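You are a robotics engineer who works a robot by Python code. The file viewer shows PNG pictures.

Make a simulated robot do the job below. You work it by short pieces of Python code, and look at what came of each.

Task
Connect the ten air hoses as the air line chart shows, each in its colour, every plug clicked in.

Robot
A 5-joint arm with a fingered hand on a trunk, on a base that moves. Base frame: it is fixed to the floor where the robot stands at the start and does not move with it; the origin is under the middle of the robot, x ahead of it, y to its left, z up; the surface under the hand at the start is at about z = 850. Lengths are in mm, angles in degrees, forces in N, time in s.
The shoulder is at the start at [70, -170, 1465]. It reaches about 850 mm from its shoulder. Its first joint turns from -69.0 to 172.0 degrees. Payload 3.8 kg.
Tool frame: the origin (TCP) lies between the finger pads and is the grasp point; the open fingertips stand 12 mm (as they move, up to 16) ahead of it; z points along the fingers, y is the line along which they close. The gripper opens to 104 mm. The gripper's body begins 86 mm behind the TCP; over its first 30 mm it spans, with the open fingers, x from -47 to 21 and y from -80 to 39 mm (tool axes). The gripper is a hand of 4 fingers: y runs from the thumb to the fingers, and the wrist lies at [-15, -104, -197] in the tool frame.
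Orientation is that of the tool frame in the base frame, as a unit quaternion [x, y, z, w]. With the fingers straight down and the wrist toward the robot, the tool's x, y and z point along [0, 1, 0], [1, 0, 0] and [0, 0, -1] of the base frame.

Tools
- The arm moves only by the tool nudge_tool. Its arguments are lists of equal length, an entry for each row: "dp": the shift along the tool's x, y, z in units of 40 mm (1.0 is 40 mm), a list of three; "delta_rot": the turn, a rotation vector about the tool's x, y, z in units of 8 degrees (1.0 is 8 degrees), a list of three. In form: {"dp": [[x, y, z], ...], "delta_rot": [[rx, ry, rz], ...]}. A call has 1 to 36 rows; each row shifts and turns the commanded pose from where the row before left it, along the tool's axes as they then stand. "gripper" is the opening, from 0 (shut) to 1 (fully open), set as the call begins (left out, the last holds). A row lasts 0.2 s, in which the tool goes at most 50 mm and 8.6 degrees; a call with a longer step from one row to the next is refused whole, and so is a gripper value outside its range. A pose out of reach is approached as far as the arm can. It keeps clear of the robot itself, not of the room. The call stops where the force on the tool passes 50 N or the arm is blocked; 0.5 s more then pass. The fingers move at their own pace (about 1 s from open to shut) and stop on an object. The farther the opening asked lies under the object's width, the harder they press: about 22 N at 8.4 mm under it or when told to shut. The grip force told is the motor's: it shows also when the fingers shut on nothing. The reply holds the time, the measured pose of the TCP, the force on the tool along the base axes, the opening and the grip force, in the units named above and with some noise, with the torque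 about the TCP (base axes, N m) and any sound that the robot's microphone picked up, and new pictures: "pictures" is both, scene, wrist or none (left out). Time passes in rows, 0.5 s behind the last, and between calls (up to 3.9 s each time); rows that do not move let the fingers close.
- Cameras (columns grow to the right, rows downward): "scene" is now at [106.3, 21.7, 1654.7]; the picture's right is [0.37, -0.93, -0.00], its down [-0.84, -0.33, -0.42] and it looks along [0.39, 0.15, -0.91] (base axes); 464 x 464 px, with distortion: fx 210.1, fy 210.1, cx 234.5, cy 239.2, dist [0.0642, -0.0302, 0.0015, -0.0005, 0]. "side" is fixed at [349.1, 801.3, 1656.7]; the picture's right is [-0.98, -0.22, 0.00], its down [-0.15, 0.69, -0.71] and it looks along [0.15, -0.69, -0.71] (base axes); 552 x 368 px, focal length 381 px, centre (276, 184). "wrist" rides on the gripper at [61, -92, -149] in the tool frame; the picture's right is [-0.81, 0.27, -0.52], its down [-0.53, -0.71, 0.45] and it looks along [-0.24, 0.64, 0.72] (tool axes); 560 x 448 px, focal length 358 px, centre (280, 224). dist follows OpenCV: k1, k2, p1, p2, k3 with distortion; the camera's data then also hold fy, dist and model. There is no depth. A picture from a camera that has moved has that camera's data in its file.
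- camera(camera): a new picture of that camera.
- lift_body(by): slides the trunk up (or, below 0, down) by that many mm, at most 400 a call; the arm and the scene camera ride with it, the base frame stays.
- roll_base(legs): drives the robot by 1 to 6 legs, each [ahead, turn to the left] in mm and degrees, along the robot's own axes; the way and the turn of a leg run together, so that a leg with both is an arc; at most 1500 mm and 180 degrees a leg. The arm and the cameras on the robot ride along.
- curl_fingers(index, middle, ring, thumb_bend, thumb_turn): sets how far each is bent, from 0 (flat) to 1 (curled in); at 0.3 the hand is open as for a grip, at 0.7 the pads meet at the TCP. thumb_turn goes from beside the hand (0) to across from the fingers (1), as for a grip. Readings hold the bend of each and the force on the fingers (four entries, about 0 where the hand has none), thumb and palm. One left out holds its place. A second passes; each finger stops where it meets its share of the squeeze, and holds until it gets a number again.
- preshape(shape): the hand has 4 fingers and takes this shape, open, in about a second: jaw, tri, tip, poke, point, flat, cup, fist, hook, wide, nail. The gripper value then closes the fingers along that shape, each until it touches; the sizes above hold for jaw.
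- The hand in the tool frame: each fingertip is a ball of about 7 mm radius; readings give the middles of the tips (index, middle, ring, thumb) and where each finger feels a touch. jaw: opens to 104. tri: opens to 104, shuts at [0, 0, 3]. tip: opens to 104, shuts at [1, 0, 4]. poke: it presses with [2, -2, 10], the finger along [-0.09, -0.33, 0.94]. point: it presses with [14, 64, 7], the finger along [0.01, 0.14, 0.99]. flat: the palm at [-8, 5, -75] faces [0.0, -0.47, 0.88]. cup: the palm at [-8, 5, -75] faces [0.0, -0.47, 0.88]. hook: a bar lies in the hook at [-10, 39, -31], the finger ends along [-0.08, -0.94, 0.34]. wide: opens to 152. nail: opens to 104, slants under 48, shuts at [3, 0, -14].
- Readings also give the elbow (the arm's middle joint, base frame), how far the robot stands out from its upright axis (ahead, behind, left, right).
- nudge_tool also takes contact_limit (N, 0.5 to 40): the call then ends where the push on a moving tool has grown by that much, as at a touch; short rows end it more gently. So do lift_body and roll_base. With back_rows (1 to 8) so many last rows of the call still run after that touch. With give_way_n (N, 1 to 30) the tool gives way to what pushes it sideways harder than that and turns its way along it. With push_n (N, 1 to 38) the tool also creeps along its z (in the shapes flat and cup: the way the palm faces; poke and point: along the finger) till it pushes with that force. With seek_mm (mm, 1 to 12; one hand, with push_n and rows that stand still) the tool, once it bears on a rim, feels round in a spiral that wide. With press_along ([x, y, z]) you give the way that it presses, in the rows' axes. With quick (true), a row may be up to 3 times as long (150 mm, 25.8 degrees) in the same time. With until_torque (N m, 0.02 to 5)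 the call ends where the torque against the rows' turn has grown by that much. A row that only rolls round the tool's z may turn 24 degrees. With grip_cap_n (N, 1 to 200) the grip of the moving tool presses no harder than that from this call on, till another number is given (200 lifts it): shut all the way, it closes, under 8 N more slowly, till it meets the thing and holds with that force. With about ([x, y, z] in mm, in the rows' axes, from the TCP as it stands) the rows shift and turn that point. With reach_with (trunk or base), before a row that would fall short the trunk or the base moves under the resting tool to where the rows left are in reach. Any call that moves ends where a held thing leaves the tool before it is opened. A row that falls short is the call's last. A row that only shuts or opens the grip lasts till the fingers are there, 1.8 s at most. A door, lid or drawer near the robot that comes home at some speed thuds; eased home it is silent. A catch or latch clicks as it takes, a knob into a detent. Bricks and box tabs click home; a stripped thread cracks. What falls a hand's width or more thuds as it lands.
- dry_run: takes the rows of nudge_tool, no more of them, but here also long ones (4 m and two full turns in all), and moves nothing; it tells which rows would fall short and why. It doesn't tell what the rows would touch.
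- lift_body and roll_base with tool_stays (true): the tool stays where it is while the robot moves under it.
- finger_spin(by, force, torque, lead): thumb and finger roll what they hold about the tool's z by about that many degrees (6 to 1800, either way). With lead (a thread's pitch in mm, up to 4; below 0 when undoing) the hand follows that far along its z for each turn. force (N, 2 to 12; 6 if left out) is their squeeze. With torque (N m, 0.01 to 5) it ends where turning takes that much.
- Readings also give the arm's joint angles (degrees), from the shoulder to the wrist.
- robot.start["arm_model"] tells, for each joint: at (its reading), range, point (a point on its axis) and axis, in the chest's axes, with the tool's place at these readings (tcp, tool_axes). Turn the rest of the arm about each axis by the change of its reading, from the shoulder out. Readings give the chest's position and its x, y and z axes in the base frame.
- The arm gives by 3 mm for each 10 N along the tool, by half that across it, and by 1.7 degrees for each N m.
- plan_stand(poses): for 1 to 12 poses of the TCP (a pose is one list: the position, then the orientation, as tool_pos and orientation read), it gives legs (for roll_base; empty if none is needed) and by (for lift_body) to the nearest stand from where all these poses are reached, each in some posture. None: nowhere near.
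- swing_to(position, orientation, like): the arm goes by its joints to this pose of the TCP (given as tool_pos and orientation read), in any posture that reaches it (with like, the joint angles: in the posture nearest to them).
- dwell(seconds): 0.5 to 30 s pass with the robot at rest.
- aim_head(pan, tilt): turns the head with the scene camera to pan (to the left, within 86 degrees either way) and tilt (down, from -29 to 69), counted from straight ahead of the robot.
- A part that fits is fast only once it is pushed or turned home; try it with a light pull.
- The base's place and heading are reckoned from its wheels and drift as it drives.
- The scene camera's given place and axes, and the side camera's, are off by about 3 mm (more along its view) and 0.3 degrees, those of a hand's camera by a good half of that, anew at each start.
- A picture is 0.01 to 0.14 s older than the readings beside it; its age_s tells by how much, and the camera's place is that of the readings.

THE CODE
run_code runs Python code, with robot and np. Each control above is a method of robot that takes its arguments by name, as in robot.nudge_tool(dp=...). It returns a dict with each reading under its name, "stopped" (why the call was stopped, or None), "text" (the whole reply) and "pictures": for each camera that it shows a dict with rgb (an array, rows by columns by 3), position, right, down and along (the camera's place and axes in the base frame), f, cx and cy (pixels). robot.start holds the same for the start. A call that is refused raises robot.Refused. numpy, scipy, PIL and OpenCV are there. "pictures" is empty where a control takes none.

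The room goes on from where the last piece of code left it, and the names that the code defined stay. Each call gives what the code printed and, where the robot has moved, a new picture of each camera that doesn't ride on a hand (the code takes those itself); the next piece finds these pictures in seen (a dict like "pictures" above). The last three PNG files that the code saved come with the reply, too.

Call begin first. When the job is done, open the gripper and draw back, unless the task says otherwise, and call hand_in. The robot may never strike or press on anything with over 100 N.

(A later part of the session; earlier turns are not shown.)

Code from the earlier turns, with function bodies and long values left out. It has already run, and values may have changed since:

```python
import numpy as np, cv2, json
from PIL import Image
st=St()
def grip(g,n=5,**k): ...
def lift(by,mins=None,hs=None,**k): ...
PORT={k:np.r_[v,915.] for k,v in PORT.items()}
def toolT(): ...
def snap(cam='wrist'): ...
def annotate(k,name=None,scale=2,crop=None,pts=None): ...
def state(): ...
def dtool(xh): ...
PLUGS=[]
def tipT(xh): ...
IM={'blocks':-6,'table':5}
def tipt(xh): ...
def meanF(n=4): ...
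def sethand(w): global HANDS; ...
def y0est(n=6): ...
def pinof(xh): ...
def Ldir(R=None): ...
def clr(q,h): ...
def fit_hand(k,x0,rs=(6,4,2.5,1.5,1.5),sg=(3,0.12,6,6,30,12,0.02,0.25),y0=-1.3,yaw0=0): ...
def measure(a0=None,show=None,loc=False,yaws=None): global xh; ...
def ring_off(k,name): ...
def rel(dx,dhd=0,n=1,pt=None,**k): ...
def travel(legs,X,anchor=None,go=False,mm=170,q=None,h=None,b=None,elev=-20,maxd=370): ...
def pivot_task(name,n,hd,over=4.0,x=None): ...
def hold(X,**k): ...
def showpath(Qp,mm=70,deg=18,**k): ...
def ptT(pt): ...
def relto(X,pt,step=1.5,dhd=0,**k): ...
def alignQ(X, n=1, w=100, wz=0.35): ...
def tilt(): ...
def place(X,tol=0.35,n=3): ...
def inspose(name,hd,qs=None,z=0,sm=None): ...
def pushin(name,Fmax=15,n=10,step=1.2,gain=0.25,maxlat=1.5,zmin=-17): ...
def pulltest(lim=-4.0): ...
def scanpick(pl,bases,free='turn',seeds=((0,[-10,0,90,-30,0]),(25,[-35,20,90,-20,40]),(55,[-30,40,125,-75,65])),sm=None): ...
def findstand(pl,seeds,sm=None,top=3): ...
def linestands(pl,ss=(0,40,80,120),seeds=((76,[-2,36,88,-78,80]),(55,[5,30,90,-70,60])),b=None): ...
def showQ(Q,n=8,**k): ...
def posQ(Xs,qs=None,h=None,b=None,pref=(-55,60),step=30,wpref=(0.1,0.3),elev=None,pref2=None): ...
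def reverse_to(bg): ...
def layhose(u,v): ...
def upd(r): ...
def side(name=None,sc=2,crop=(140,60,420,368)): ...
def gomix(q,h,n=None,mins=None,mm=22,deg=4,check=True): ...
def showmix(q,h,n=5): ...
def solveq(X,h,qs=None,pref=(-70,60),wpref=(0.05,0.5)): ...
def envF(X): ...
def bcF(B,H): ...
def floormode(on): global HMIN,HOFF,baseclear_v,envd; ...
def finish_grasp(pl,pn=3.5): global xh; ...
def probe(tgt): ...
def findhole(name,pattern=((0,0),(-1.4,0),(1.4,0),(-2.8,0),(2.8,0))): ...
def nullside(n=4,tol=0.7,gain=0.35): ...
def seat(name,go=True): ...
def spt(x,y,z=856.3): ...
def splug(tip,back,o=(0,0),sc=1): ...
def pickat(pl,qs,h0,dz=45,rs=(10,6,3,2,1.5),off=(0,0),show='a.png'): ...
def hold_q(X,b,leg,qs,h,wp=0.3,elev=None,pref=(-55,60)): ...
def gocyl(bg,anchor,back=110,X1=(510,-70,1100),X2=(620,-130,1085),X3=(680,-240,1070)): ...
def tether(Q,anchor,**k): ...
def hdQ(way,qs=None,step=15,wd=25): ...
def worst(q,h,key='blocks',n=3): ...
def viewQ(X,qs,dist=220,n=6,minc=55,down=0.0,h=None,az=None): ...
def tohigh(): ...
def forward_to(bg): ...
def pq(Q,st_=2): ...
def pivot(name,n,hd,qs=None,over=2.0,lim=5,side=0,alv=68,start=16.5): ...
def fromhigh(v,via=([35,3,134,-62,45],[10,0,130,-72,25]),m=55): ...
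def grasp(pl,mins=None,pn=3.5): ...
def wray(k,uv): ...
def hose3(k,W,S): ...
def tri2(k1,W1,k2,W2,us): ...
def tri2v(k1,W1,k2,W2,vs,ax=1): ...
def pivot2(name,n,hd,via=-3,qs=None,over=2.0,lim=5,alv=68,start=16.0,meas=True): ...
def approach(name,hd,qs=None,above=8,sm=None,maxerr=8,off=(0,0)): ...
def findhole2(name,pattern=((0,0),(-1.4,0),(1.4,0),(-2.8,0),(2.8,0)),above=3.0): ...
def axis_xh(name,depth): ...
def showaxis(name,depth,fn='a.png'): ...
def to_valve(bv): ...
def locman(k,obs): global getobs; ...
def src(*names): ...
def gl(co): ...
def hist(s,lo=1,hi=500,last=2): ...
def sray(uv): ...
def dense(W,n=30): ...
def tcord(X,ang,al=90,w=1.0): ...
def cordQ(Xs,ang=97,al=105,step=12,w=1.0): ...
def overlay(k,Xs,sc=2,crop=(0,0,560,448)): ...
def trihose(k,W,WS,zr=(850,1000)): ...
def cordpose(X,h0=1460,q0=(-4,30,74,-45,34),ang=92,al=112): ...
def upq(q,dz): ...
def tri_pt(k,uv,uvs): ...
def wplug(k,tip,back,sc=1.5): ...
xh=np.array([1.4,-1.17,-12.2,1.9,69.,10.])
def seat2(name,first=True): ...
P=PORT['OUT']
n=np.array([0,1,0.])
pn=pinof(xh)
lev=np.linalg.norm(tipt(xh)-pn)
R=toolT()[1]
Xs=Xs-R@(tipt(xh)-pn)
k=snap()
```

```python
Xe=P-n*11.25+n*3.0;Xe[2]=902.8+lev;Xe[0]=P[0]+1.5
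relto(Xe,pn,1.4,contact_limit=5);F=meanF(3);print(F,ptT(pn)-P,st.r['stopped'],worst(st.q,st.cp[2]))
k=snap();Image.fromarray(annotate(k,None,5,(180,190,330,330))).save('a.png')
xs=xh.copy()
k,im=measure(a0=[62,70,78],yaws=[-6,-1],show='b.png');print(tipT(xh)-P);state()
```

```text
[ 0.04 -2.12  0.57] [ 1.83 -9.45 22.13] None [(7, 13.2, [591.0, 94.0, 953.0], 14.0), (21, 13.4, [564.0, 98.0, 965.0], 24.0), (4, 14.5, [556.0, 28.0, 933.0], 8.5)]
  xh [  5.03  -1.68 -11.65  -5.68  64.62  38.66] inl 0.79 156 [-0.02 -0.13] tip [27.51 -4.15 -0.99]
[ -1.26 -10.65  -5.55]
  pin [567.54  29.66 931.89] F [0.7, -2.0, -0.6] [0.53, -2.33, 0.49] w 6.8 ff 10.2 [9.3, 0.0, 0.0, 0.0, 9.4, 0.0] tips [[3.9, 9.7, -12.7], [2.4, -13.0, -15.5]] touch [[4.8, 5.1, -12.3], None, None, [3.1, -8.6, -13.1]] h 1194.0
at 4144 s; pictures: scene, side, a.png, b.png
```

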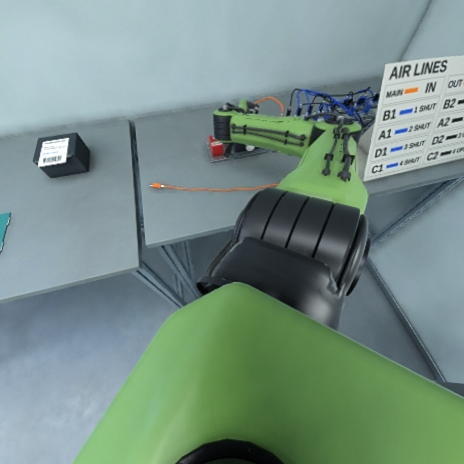

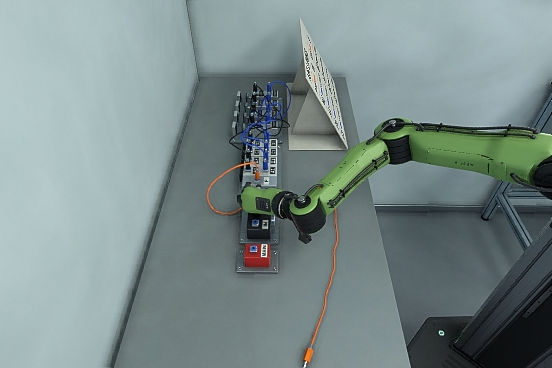

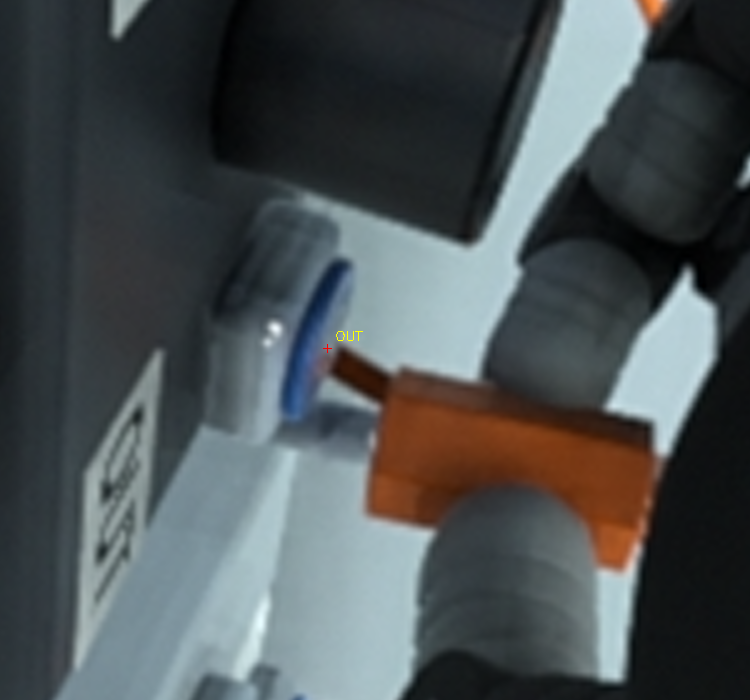

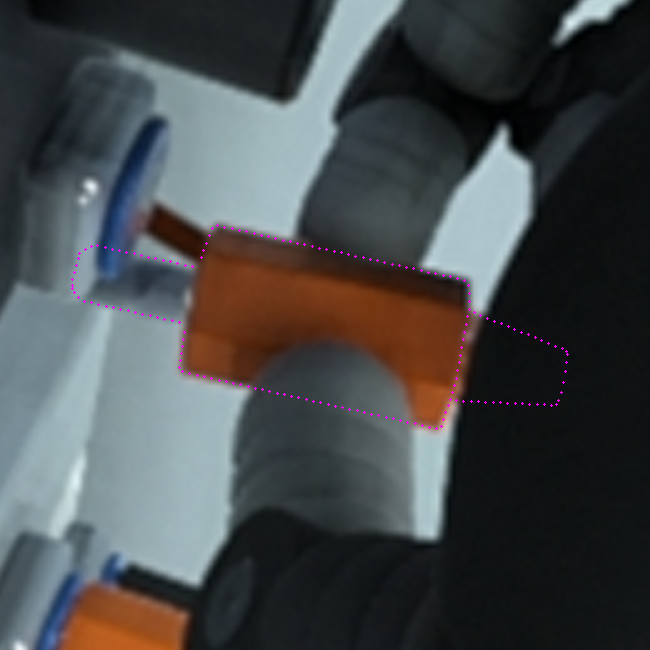

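```python
rel(-4*n+[0,0,1],n=3,pt=pn);print(meanF(3));k,im=measure(a0=[62,70,78],yaws=[-6,-1],show='a.png')
lift(14,mins=IM);k,im=measure(a0=[62,70,78],yaws=[-6,-1],show='b.png');state()
```

```text
[ 0.16 -0.6  -0.19]
  xh [  4.87  -1.54 -12.01  -5.23  72.5   46.87] inl 0.74 152 [-0.01  0.06] tip [28.61 -3.82 -4.52]
  xh [  4.93  -1.26 -11.68  -0.22  69.86  47.46] inl 0.79 157 [0.02 0.02] tip [28.4  -1.36 -3.07]
  pin [567.91  26.93 947.82] F [0.2, -0.1, 0.4] [0.28, -0.12, -0.33] w 6.9 ff 10.4 [9.1, 0.0, 0.0, 0.0, 9.2, 0.0] tips [[3.9, 9.7, -12.7], [3.2, -12.7, -15.3]] touch [[3.5, 5.6, -13.9], None, None, [2.6, -7.5, -14.4]] h 1205.8
at 4148 s; pictures: scene, side, a.png, b.png
```

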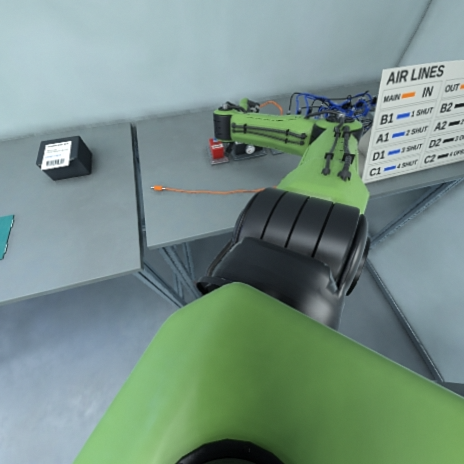

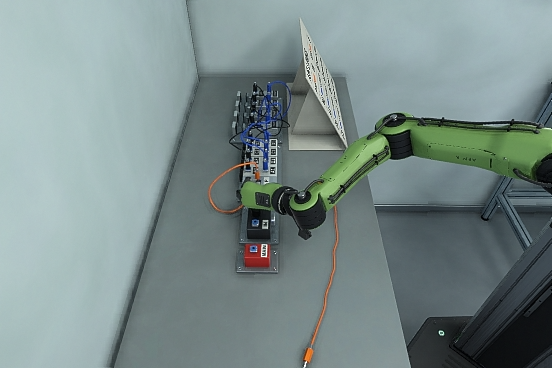

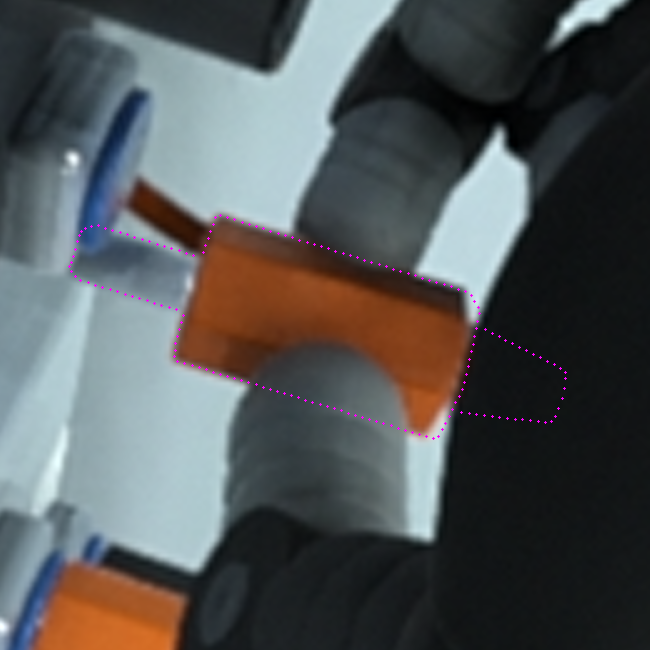

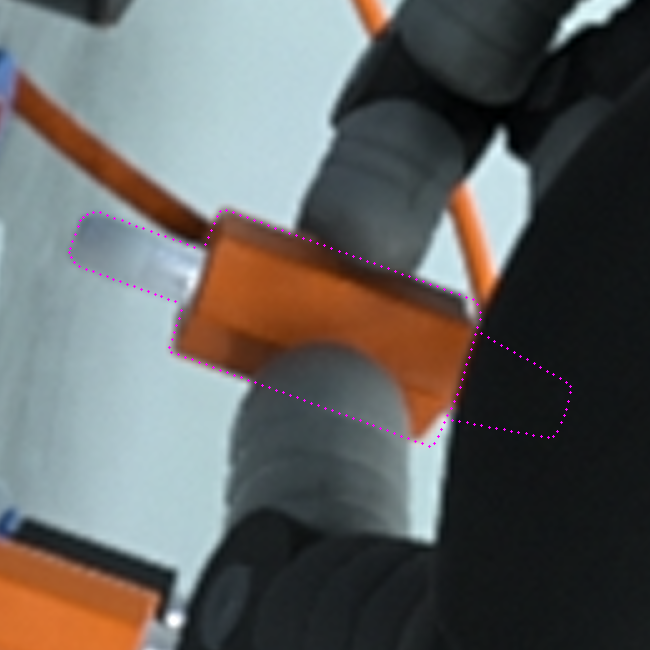

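```python
print(src('fit_hand'))
for rep in range(2):
  k=snap()
  for a,yw,ro in [(70,0,47),(76,-4,40),(73,-2,40),(79,-6,38)]:
    pn=pinof(xh);x0=xh.copy();x0[4]=a;x0[3]=yw;x0[5]=ro;x0[:3]=pn+dtool(x0)*((xh[:3]-pn)@dtool(xh))
    o=fit_hand(k,x0,y0=y0est(10));print(o[0],o[1]['score'],o[1]['inl'],tipt(o[0]))
```

```text
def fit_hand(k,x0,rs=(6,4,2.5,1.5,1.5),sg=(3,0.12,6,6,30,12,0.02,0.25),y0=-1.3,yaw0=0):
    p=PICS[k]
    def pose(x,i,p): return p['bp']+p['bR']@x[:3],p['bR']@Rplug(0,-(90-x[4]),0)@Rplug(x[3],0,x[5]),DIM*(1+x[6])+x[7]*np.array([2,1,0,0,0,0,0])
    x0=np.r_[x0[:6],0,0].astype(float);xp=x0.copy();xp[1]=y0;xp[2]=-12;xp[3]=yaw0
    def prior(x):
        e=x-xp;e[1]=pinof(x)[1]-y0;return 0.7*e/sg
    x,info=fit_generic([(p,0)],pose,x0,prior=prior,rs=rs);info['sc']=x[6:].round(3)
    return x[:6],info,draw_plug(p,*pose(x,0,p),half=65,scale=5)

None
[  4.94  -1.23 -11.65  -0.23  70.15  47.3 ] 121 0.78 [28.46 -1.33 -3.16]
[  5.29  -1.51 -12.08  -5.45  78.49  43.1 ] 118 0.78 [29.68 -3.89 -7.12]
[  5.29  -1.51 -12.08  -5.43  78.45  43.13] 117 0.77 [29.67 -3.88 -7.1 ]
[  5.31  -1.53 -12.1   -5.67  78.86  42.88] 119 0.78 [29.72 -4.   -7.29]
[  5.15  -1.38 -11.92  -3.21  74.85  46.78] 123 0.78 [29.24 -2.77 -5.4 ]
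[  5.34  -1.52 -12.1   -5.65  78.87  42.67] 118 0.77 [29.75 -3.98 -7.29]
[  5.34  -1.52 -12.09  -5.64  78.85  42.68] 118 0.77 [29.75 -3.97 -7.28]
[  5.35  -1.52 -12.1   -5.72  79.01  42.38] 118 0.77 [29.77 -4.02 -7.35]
at 4156 s; pictures: scene, side
```

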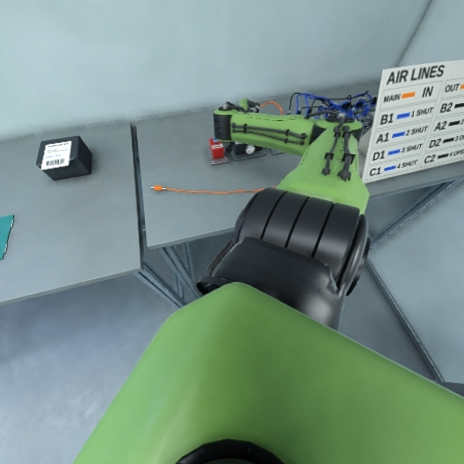

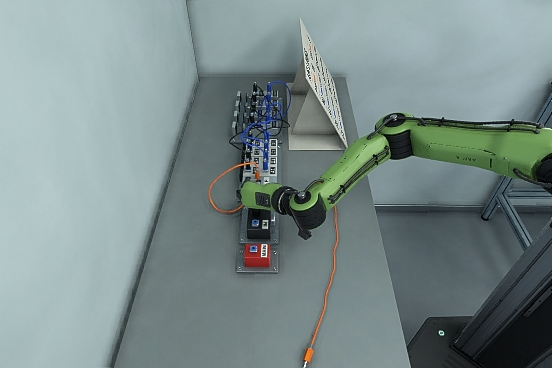

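```python
xh=np.array([5.17,-1.4,-11.95,-3.6,75.5,44.])
for hd in [-54,-49,-44,-39,-34]:
    o=inspose('OUT',hd);print('   ',clr(o['q'],o['h']-15),worst(o['q'],o['h']-15))
```

```text
inspose [-13.  81.  96. -94.  25.] 1120 0.3 -44 {'table': 38, 'chart': 210, 'back': 238, 'right': 677, 'blocks': 10}
    {'table': 23, 'chart': 207, 'back': 239, 'right': 677, 'blocks': 3} [(9, 3.0, [562.0, 61.0, 942.0], 8.5), (10, 3.3, [574.0, 59.0, 941.0], 8.0), (8, 4.1, [585.0, 56.0, 942.0], 9.5)]
inspose [-13.  81.  96. -94.  25.] 1120 0.2 -44 {'table': 38, 'chart': 210, 'back': 237, 'right': 677, 'blocks': 10}
    {'table': 23, 'chart': 207, 'back': 239, 'right': 677, 'blocks': 3} [(9, 2.9, [562.0, 61.0, 941.0], 8.5), (10, 3.2, [574.0, 59.0, 941.0], 8.0), (8, 4.1, [585.0, 57.0, 942.0], 9.5)]
inspose [-14.  81.  96. -94.  25.] 1120 0.0 -44 {'table': 38, 'chart': 210, 'back': 237, 'right': 677, 'blocks': 10}
    {'table': 23, 'chart': 207, 'back': 239, 'right': 677, 'blocks': 3} [(9, 2.9, [562.0, 61.0, 941.0], 8.5), (10, 3.1, [574.0, 59.0, 941.0], 8.0), (8, 4.0, [586.0, 57.0, 942.0], 9.5)]
inspose [-22.  83.  96. -89.  33.] 1149 0.0 -39 {'table': 38, 'chart': 218, 'back': 240, 'right': 673, 'blocks': 8}
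    {'table': 23, 'chart': 214, 'back': 241, 'right': 672, 'blocks': 3} [(3, 2.6, [592.0, 86.0, 932.0], 10.5), (9, 2.9, [560.0, 61.0, 941.0], 8.5), (10, 3.1, [572.0, 60.0, 941.0], 8.0)]
inspose [-28.  85.  97. -86.  38.] 1166 0.6 -36 {'table': 39, 'chart': 224, 'back': 241, 'right': 673, 'blocks': 7}
    {'table': 23, 'chart': 220, 'back': 243, 'right': 672, 'blocks': 0} [(3, 0.4, [590.0, 88.0, 932.0], 10.5), (1, 2.2, [586.0, 51.0, 925.0], 8.0), (9, 3.3, [559.0, 61.0, 942.0], 8.5)]
at 4156 s; pictures: none, as the robot has not moved
```

```python
print(src('spheres'));print(src('sethand'));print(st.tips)
xs=xh.copy()
for al in [75,70,66,62,58]:
    pn=pinof(xs);x0=xs.copy();x0[4]=al;x0[:3]=pn+dtool(x0)*((xs[:3]-pn)@dtool(xs));xh=x0
    for hd in [-50,-44]:
        o=inspose('OUT',hd);print('   ',al,worst(o['q'],o['h']-15))
xh=xs
```

```text
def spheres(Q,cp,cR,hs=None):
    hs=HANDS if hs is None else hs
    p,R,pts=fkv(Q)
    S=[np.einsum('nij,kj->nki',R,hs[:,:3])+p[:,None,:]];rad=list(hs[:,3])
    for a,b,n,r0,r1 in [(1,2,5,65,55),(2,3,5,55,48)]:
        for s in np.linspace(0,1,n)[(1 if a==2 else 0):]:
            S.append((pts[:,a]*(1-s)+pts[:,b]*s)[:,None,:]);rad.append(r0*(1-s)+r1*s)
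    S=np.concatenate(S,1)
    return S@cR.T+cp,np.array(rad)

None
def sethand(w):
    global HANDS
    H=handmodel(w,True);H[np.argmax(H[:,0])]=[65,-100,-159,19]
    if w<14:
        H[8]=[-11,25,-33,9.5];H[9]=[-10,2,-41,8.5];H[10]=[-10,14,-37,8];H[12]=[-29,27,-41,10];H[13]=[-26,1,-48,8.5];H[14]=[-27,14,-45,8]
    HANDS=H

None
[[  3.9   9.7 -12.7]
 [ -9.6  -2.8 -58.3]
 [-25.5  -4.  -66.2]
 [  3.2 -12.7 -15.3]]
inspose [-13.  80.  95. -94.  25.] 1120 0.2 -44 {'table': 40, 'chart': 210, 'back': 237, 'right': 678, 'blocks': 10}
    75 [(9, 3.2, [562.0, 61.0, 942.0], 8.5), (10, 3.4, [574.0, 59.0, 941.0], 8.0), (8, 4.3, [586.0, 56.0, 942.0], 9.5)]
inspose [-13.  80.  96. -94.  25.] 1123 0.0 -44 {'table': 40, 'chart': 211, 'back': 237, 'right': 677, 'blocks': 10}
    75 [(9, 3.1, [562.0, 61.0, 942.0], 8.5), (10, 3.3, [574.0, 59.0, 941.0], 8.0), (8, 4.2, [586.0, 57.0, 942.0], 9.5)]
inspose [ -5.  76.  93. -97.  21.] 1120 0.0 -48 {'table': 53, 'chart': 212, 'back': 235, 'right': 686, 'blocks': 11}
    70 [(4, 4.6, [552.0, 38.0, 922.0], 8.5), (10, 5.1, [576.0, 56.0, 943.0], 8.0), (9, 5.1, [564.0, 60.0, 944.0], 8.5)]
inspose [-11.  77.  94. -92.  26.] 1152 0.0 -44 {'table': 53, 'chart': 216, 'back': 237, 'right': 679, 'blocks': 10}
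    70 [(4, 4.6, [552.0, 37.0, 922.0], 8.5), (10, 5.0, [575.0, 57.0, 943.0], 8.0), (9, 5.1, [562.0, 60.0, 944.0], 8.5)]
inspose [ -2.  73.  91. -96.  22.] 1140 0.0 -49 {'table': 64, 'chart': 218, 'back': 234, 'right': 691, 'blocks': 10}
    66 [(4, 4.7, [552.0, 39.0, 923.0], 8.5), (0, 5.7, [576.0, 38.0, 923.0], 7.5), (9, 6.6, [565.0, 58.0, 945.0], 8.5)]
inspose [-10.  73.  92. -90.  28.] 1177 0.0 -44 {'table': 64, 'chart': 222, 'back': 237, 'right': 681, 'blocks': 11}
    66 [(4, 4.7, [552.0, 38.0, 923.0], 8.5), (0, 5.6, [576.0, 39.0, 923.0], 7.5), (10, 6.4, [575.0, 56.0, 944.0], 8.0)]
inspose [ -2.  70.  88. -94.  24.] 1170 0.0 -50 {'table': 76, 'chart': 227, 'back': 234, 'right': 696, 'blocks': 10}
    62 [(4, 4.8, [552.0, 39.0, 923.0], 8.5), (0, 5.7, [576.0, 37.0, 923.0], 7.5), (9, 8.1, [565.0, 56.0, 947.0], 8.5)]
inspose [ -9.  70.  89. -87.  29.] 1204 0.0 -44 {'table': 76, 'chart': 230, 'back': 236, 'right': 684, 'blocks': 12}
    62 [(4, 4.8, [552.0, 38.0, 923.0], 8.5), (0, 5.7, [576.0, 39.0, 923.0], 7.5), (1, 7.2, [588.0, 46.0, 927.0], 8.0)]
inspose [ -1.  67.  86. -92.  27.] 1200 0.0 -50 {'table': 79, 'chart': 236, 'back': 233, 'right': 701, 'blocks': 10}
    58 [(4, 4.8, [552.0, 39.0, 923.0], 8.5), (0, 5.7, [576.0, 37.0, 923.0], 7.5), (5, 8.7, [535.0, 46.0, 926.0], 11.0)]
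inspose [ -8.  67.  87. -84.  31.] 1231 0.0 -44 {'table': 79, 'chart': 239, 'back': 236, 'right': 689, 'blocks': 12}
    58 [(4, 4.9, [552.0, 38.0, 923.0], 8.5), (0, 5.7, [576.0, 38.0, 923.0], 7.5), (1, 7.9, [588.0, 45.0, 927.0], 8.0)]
at 4156 s; pictures: none, as the robot has not moved
```

```python
pn=pinof(xh);lev=np.linalg.norm(tipt(xh)-pn);R=toolT()[1]
Xs=P-n*15.5;Xs[2]=904.0;Xs=Xs-R@(tipt(xh)-pn)
for i in range(2): relto(np.r_[Xs[:2],ptT(pn)[2]],pn,4)
lift(Xs[2]-ptT(pn)[2],mins=IM,contact_limit=3);print(st.r['stopped'],tipT(xh)-P,ptT(pn)-P,meanF(3))
assert not st.r['stopped']
Xe=P-n*11.25+n*6.5;Xe[2]=902.6+lev;Xe[0]=P[0]+1.5
relto(Xe,pn,1.4,contact_limit=5);F=meanF(3);print(F,ptT(pn)-P,st.r['stopped'],worst(st.q,st.cp[2]))
k,im=measure(a0=[55,62,70],yaws=[-5],show='a.png')
rel(-8*n+[0,0,1],n=4,pt=pn);print(meanF(3));lift(14,mins=IM);k,im=measure(a0=[62,68,74],yaws=[-5,-2],show='b.png');state()
```

```text
None [ -0.08 -16.02  -5.13] [  2.27 -19.48  22.64] [ 0.23  0.45 -0.24]
[ 0.01 -1.59  0.26] [ 1.5  -4.45 22.13] None [(1, 11.2, [591.0, 44.0, 934.0], 8.0), (5, 14.2, [537.0, 38.0, 936.0], 11.0), (4, 14.6, [555.0, 33.0, 933.0], 8.5)]
  xh [  4.22  -1.44 -10.79  -4.3   48.84  31.87] inl 0.87 141 [-0.03 -0.09] tip [22.99 -3.31  5.62]
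[-0.09  0.03 -0.07]
  xh [  5.08  -1.62 -11.55  -5.77  64.42  41.11] inl 0.92 164 [-0.01 -0.11] tip [27.52 -4.13 -0.81]
  pin [565.71  27.04 946.95] F [0.0, 0.5, 0.0] [0.68, 0.46, 0.24] w 6.8 ff 10.2 [9.2, 0.0, 0.0, 0.0, 9.3, 0.0] tips [[3.9, 9.7, -12.7], [2.6, -13.0, -15.5]] touch [[4.8, 4.5, -12.4], None, None, [2.7, -7.2, -13.5]] h 1204.9
at 4172 s; pictures: scene, side, a.png, b.png
```

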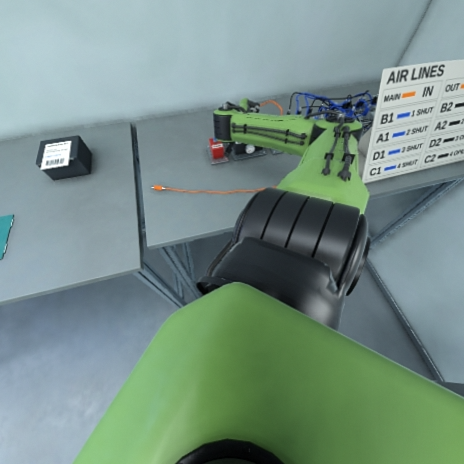

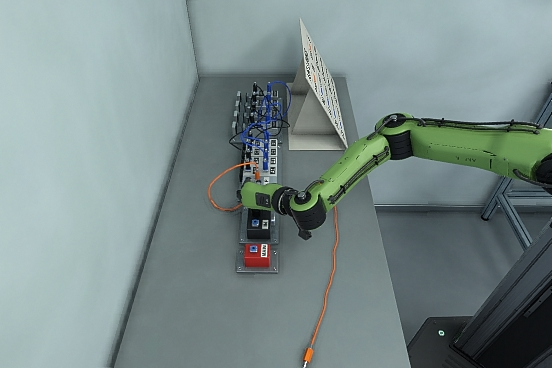

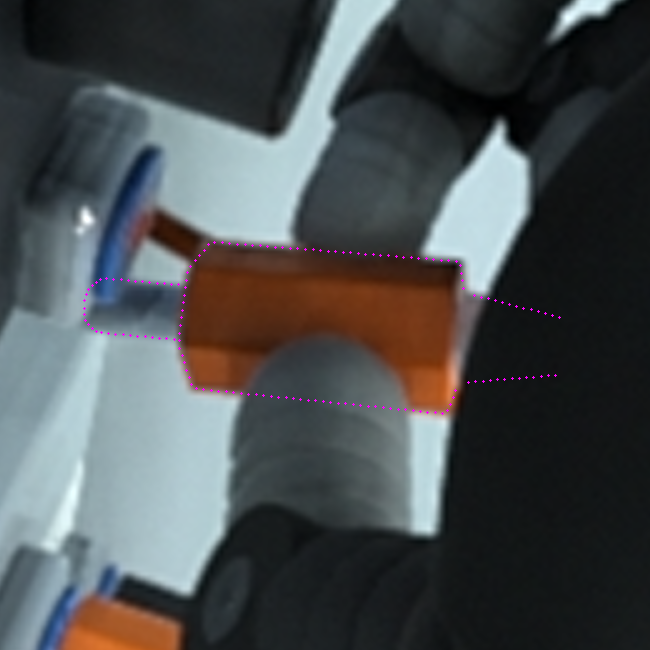

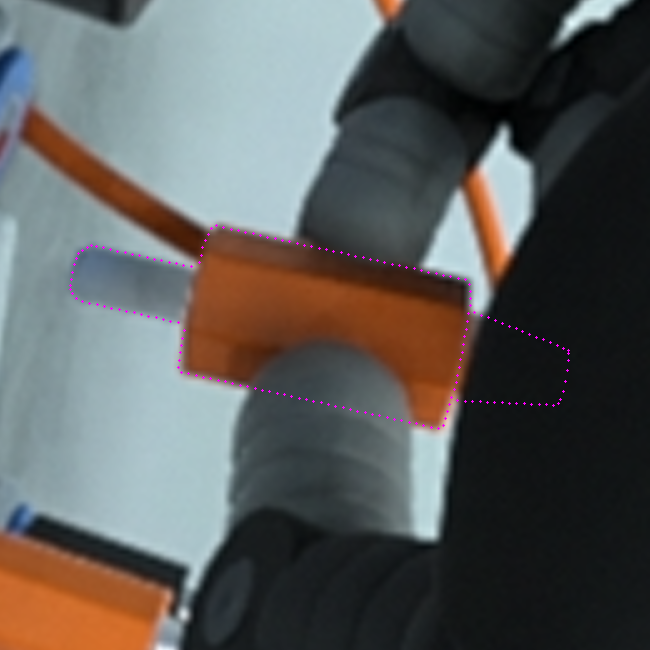

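```python
approach('OUT',-46)
print(findhole('OUT'));state();print(worst(st.q,st.cp[2]-10))
k=snap();Image.fromarray(annotate(k,None,5,(180,190,330,330))).save('a.png')
```

```text
inspose [ -8.  73.  91. -92.  29.] 1167 0.0 -46 {'table': 65, 'chart': 221, 'back': 236, 'right': 684, 'blocks': 11}
  xh [  4.54  -1.53 -11.77  -4.57  62.99  47.28] inl 0.82 163 [ 0.01 -0.01] tip [26.74 -3.52 -0.45]
  rings 3 [0.63 0.3  0.  ]
  xh [  4.87  -1.56 -11.62  -4.74  62.94  41.73] inl 0.86 162 [ 0.   -0.14] tip [27.05 -3.63 -0.28]
  rings 3 [0.39 0.51 0.  ]
 try 0 0 resid [ 0.05 -0.43] z -4.75 True
(True, array([565.01,  38.08, 909.47]))
  pin [566.3   39.86 932.95] F [0.1, 0.3, 0.0] None w 6.6 ff 9.5 [9.1, 0.0, 0.0, 0.0, 9.5, 0.1] tips [[3.9, 9.7, -12.7], [2.0, -12.7, -14.8]] touch [[4.0, 5.3, -13.1], None, None, [2.8, -8.1, -12.6]] h 1167.8
[(4, 4.5, [554.0, 39.0, 923.0], 8.5), (0, 7.3, [578.0, 40.0, 924.0], 7.5), (1, 8.0, [590.0, 47.0, 928.0], 8.0)]
at 4180 s; pictures: scene, side, a.png
```

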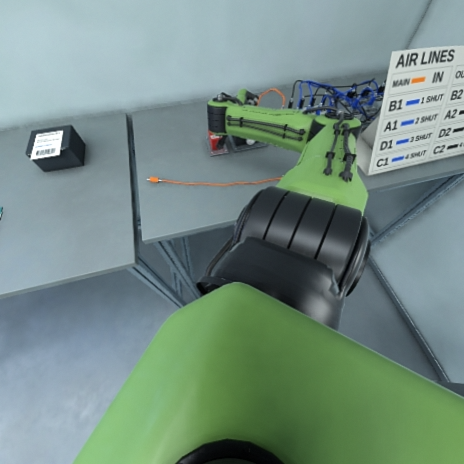

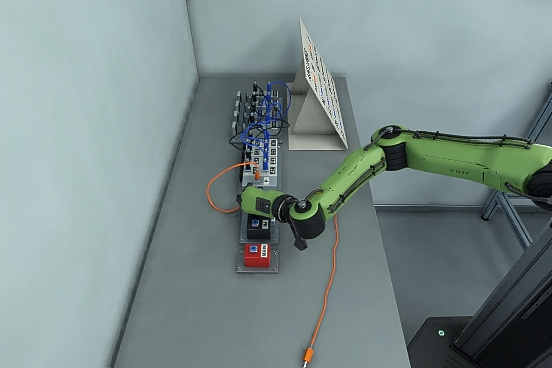

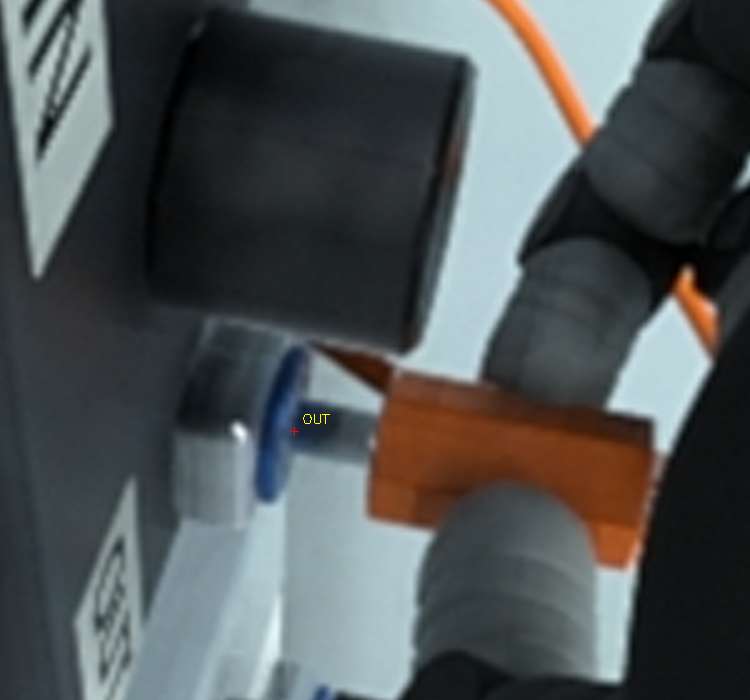

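```python
ok=seat2('OUT');print(ok);state();print(worst(st.q,st.cp[2]))
```

```text
[ 0.9   1.09 -4.35] [0.28 0.29 1.03] [12.7, 12.4] 6.4 [3.0, 5.6, -11.8] [3.6, -8.3, -12.5] 
   [ 1.19  0.77 -4.82] [ 0.03 -0.36  2.99] [13.0, 12.4] 6.4 [3.7, 5.2, -11.8] [2.9, -8.0, -13.0] 
   [ 1.49  0.56 -5.09] [ 0.14 -0.22  4.21] [13.1, 12.4] 6.4 [3.0, 5.1, -11.9] [1.7, -7.8, -13.3] 
   [ 1.21  0.67 -6.24] [0.36 0.13 3.15] [12.7, 12.6] 6.4 [2.4, 5.1, -12.6] [1.9, -8.3, -12.8] 
   [ 1.23  0.48 -8.  ] [ 0.23 -0.09  5.02] [12.9, 12.5] 6.4 [3.5, 4.8, -11.8] [2.1, -7.6, -13.1] 
   [ 1.42  0.36 -8.22] [ 1.36 -0.    6.63] [13.4, 12.5] 6.5 [2.8, 4.8, -11.9] [2.2, -7.2, -12.9] 
  null [-0.46 -0.07  6.26] [565.9   40.95 929.05]
   [ 1.11  0.56 -7.74] [-0.44 -0.15  7.26] [15.1, 15.4] 6.5 [3.0, 4.4, -11.7] [2.6, -7.6, -12.2] 
   [ 1.12  1.4  -8.63] [ 0.46 -0.77  9.17] [16.1, 15.3] 6.5 [2.8, 5.6, -12.2] [2.3, -7.4, -12.1] 
   [ 1.3   1.65 -8.63] [ 0.69 -0.77  9.39] [16.1, 15.4] 6.5 [3.2, 4.5, -12.1] [1.3, -8.2, -12.4] 
   [ 1.36  1.77 -9.61] [-0.01 -0.95 10.68] [16.0, 15.5] 6.8 [2.9, 4.7, -12.2] [1.9, -7.3, -12.1] 
   [  0.1    0.93 -10.99] [ 0.45 -0.41 12.02] [16.2, 15.7] 6.8 [3.1, 5.4, -12.1] [2.4, -7.3, -12.4] 
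   >> ['heard: snap']
   [  1.38   1.   -14.39] [0.18 0.27 8.6 ] [16.0, 15.8] 6.8 [3.1, 4.3, -12.3] [2.2, -6.7, -12.4] snap
  pull [-2.55  0.89 -4.72] rose 2.9 [14.9, 16.8] 6.3
True
  pin [566.11  38.95 926.2 ] F [-3.0, 0.5, -3.3] None w 6.4 ff 16.0 [14.8, 0.1, 0.0, 0.0, 17.0, 0.0] tips [[4.0, 9.6, -13.0], [1.4, -12.7, -15.6]] touch [[4.1, 4.5, -12.8], None, None, [4.1, -7.8, -12.5]] h 1168.8
[(4, 8.0, [554.0, 39.0, 926.0], 8.5), (1, 8.2, [590.0, 46.0, 931.0], 8.0), (5, 9.2, [536.0, 44.0, 928.0], 11.0)]
at 4207 s; pictures: scene, side, a.png
```

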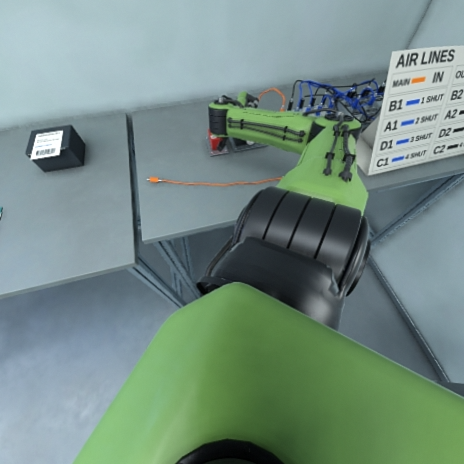

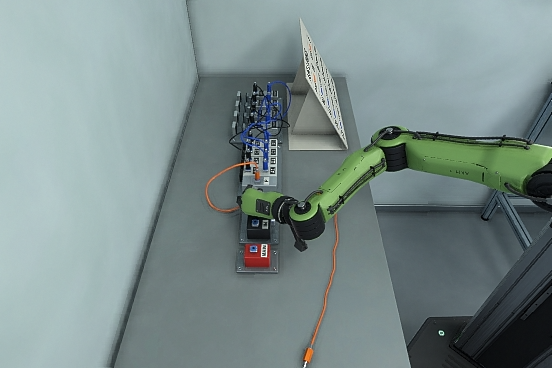

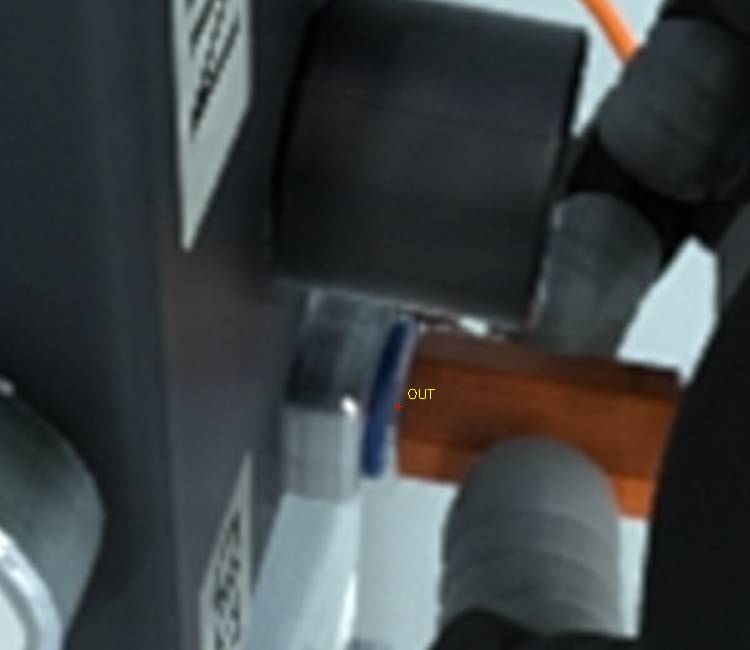

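```python
grip(0.26,5);sethand(104*0.26);print(meanF(3),worst(st.q,st.cp[2]))
lift(19,mins=IM,contact_limit=4);print(meanF(3),worst(st.q,st.cp[2]),st.r['stopped'])
L=Ldir();rel(L*24+[0,0,4],n=5);print(meanF(3));lift(35,mins=IM)
PLUGS.append('OUT');st.used.add('OUT');print(meanF(3));state()
k=snap();annotate(k,'b.png',1.5)
side('a.png',3,(150,60,450,368))
```

```text
[-0.09  0.76 -0.15] [(9, 10.2, [566.0, 47.0, 945.0], 8.5), (4, 10.5, [545.0, 38.0, 926.0], 8.5), (10, 11.3, [579.0, 47.0, 946.0], 8.0)]
[ 0.1  -0.01  0.08] [(4, 16.5, [546.0, 37.0, 943.0], 8.5), (0, 18.3, [587.0, 39.0, 945.0], 7.5), (5, 20.1, [528.0, 43.0, 945.0], 11.0)] None
[-0.27  0.18  0.12]
[0.18 0.18 0.1 ]
  pin [565.62  61.67 983.99] F [-0.7, -0.2, -0.4] [0.15, 0.21, 0.1] w 27.5 ff 0.0 [0.0, 0.1, 0.1, 0.1, 0.0, 0.0] tips [[1.6, 20.7, -14.7], [2.0, -21.0, -14.8]] touch None h 1221.9
at 4217 s; pictures: scene, side, b.png, a.png
```

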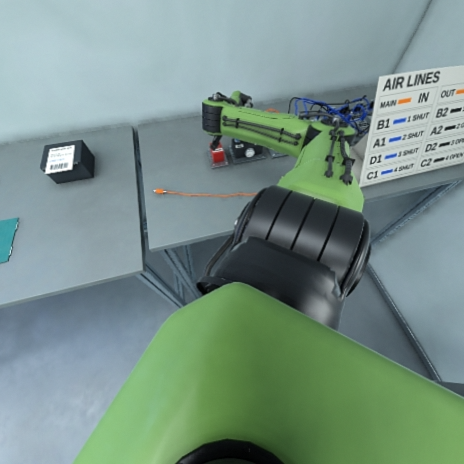

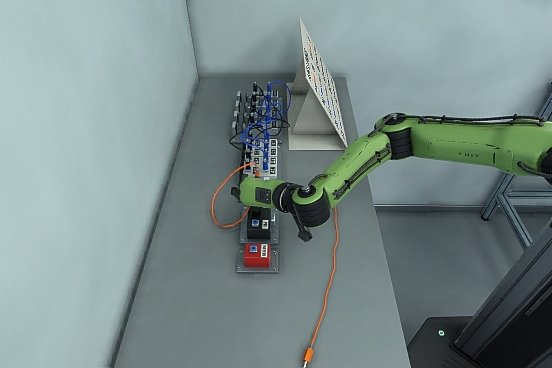

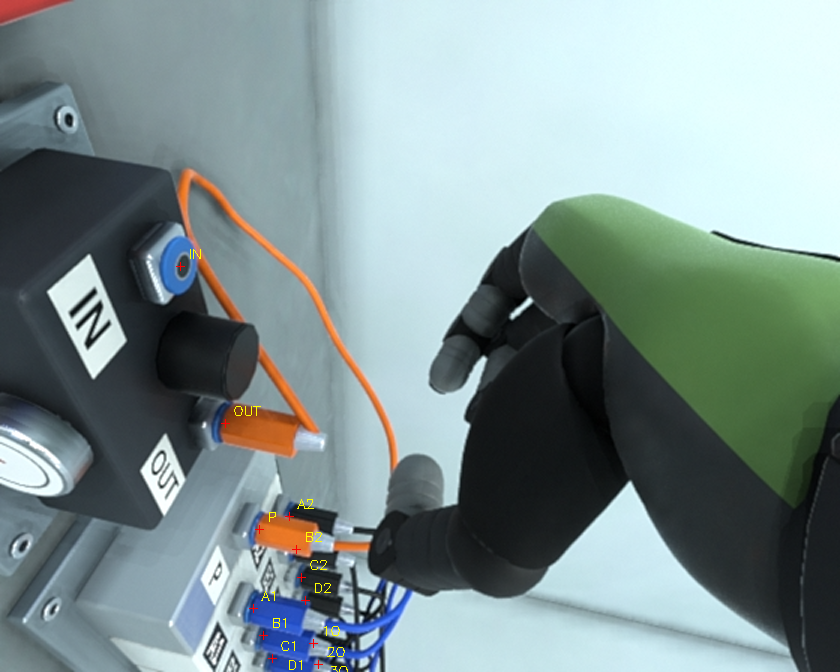

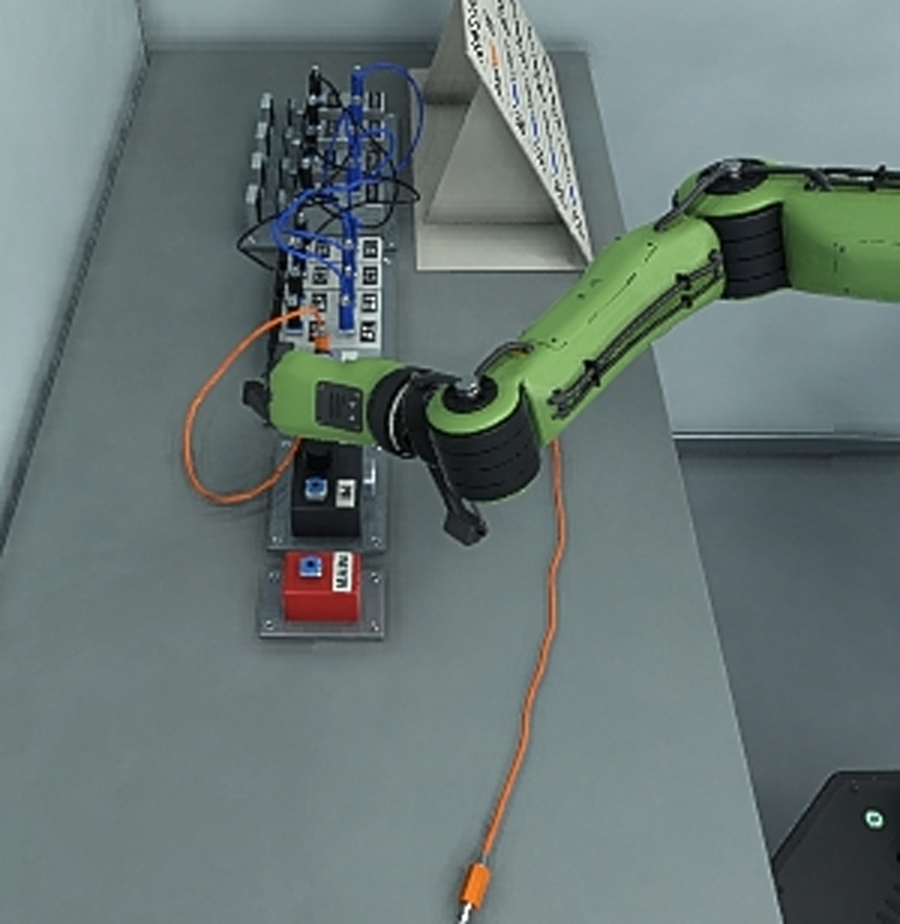

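```python
Image.fromarray(annotate(k,None,6,(110,200,290,390))).save('a.png')
print(src('annotate'));print(src('trihose'));print(src('tri2v'))
```

```text
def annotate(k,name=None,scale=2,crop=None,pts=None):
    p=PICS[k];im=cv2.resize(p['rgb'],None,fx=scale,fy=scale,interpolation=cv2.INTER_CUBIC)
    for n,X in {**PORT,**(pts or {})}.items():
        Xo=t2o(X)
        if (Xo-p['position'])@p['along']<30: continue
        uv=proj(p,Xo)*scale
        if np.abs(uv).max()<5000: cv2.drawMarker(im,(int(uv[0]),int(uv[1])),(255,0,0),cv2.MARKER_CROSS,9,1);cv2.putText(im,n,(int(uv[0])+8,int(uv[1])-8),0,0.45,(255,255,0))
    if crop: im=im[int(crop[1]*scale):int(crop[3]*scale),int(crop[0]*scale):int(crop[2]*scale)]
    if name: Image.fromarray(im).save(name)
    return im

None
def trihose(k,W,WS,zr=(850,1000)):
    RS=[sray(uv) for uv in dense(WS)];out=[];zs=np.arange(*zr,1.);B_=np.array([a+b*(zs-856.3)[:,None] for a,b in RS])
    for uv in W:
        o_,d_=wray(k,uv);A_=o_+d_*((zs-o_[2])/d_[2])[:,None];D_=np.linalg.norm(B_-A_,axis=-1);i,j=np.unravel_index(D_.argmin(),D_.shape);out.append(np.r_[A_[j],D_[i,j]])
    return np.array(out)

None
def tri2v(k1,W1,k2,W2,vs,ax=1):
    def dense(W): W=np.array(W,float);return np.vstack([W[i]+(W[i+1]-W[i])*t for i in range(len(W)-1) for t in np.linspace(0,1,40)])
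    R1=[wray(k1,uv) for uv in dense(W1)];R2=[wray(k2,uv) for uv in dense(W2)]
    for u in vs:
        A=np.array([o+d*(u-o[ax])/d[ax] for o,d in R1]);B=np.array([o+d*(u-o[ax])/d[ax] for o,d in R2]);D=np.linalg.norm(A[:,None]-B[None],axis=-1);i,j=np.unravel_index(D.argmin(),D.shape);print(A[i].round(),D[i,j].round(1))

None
at 4217 s; pictures: a.png
```

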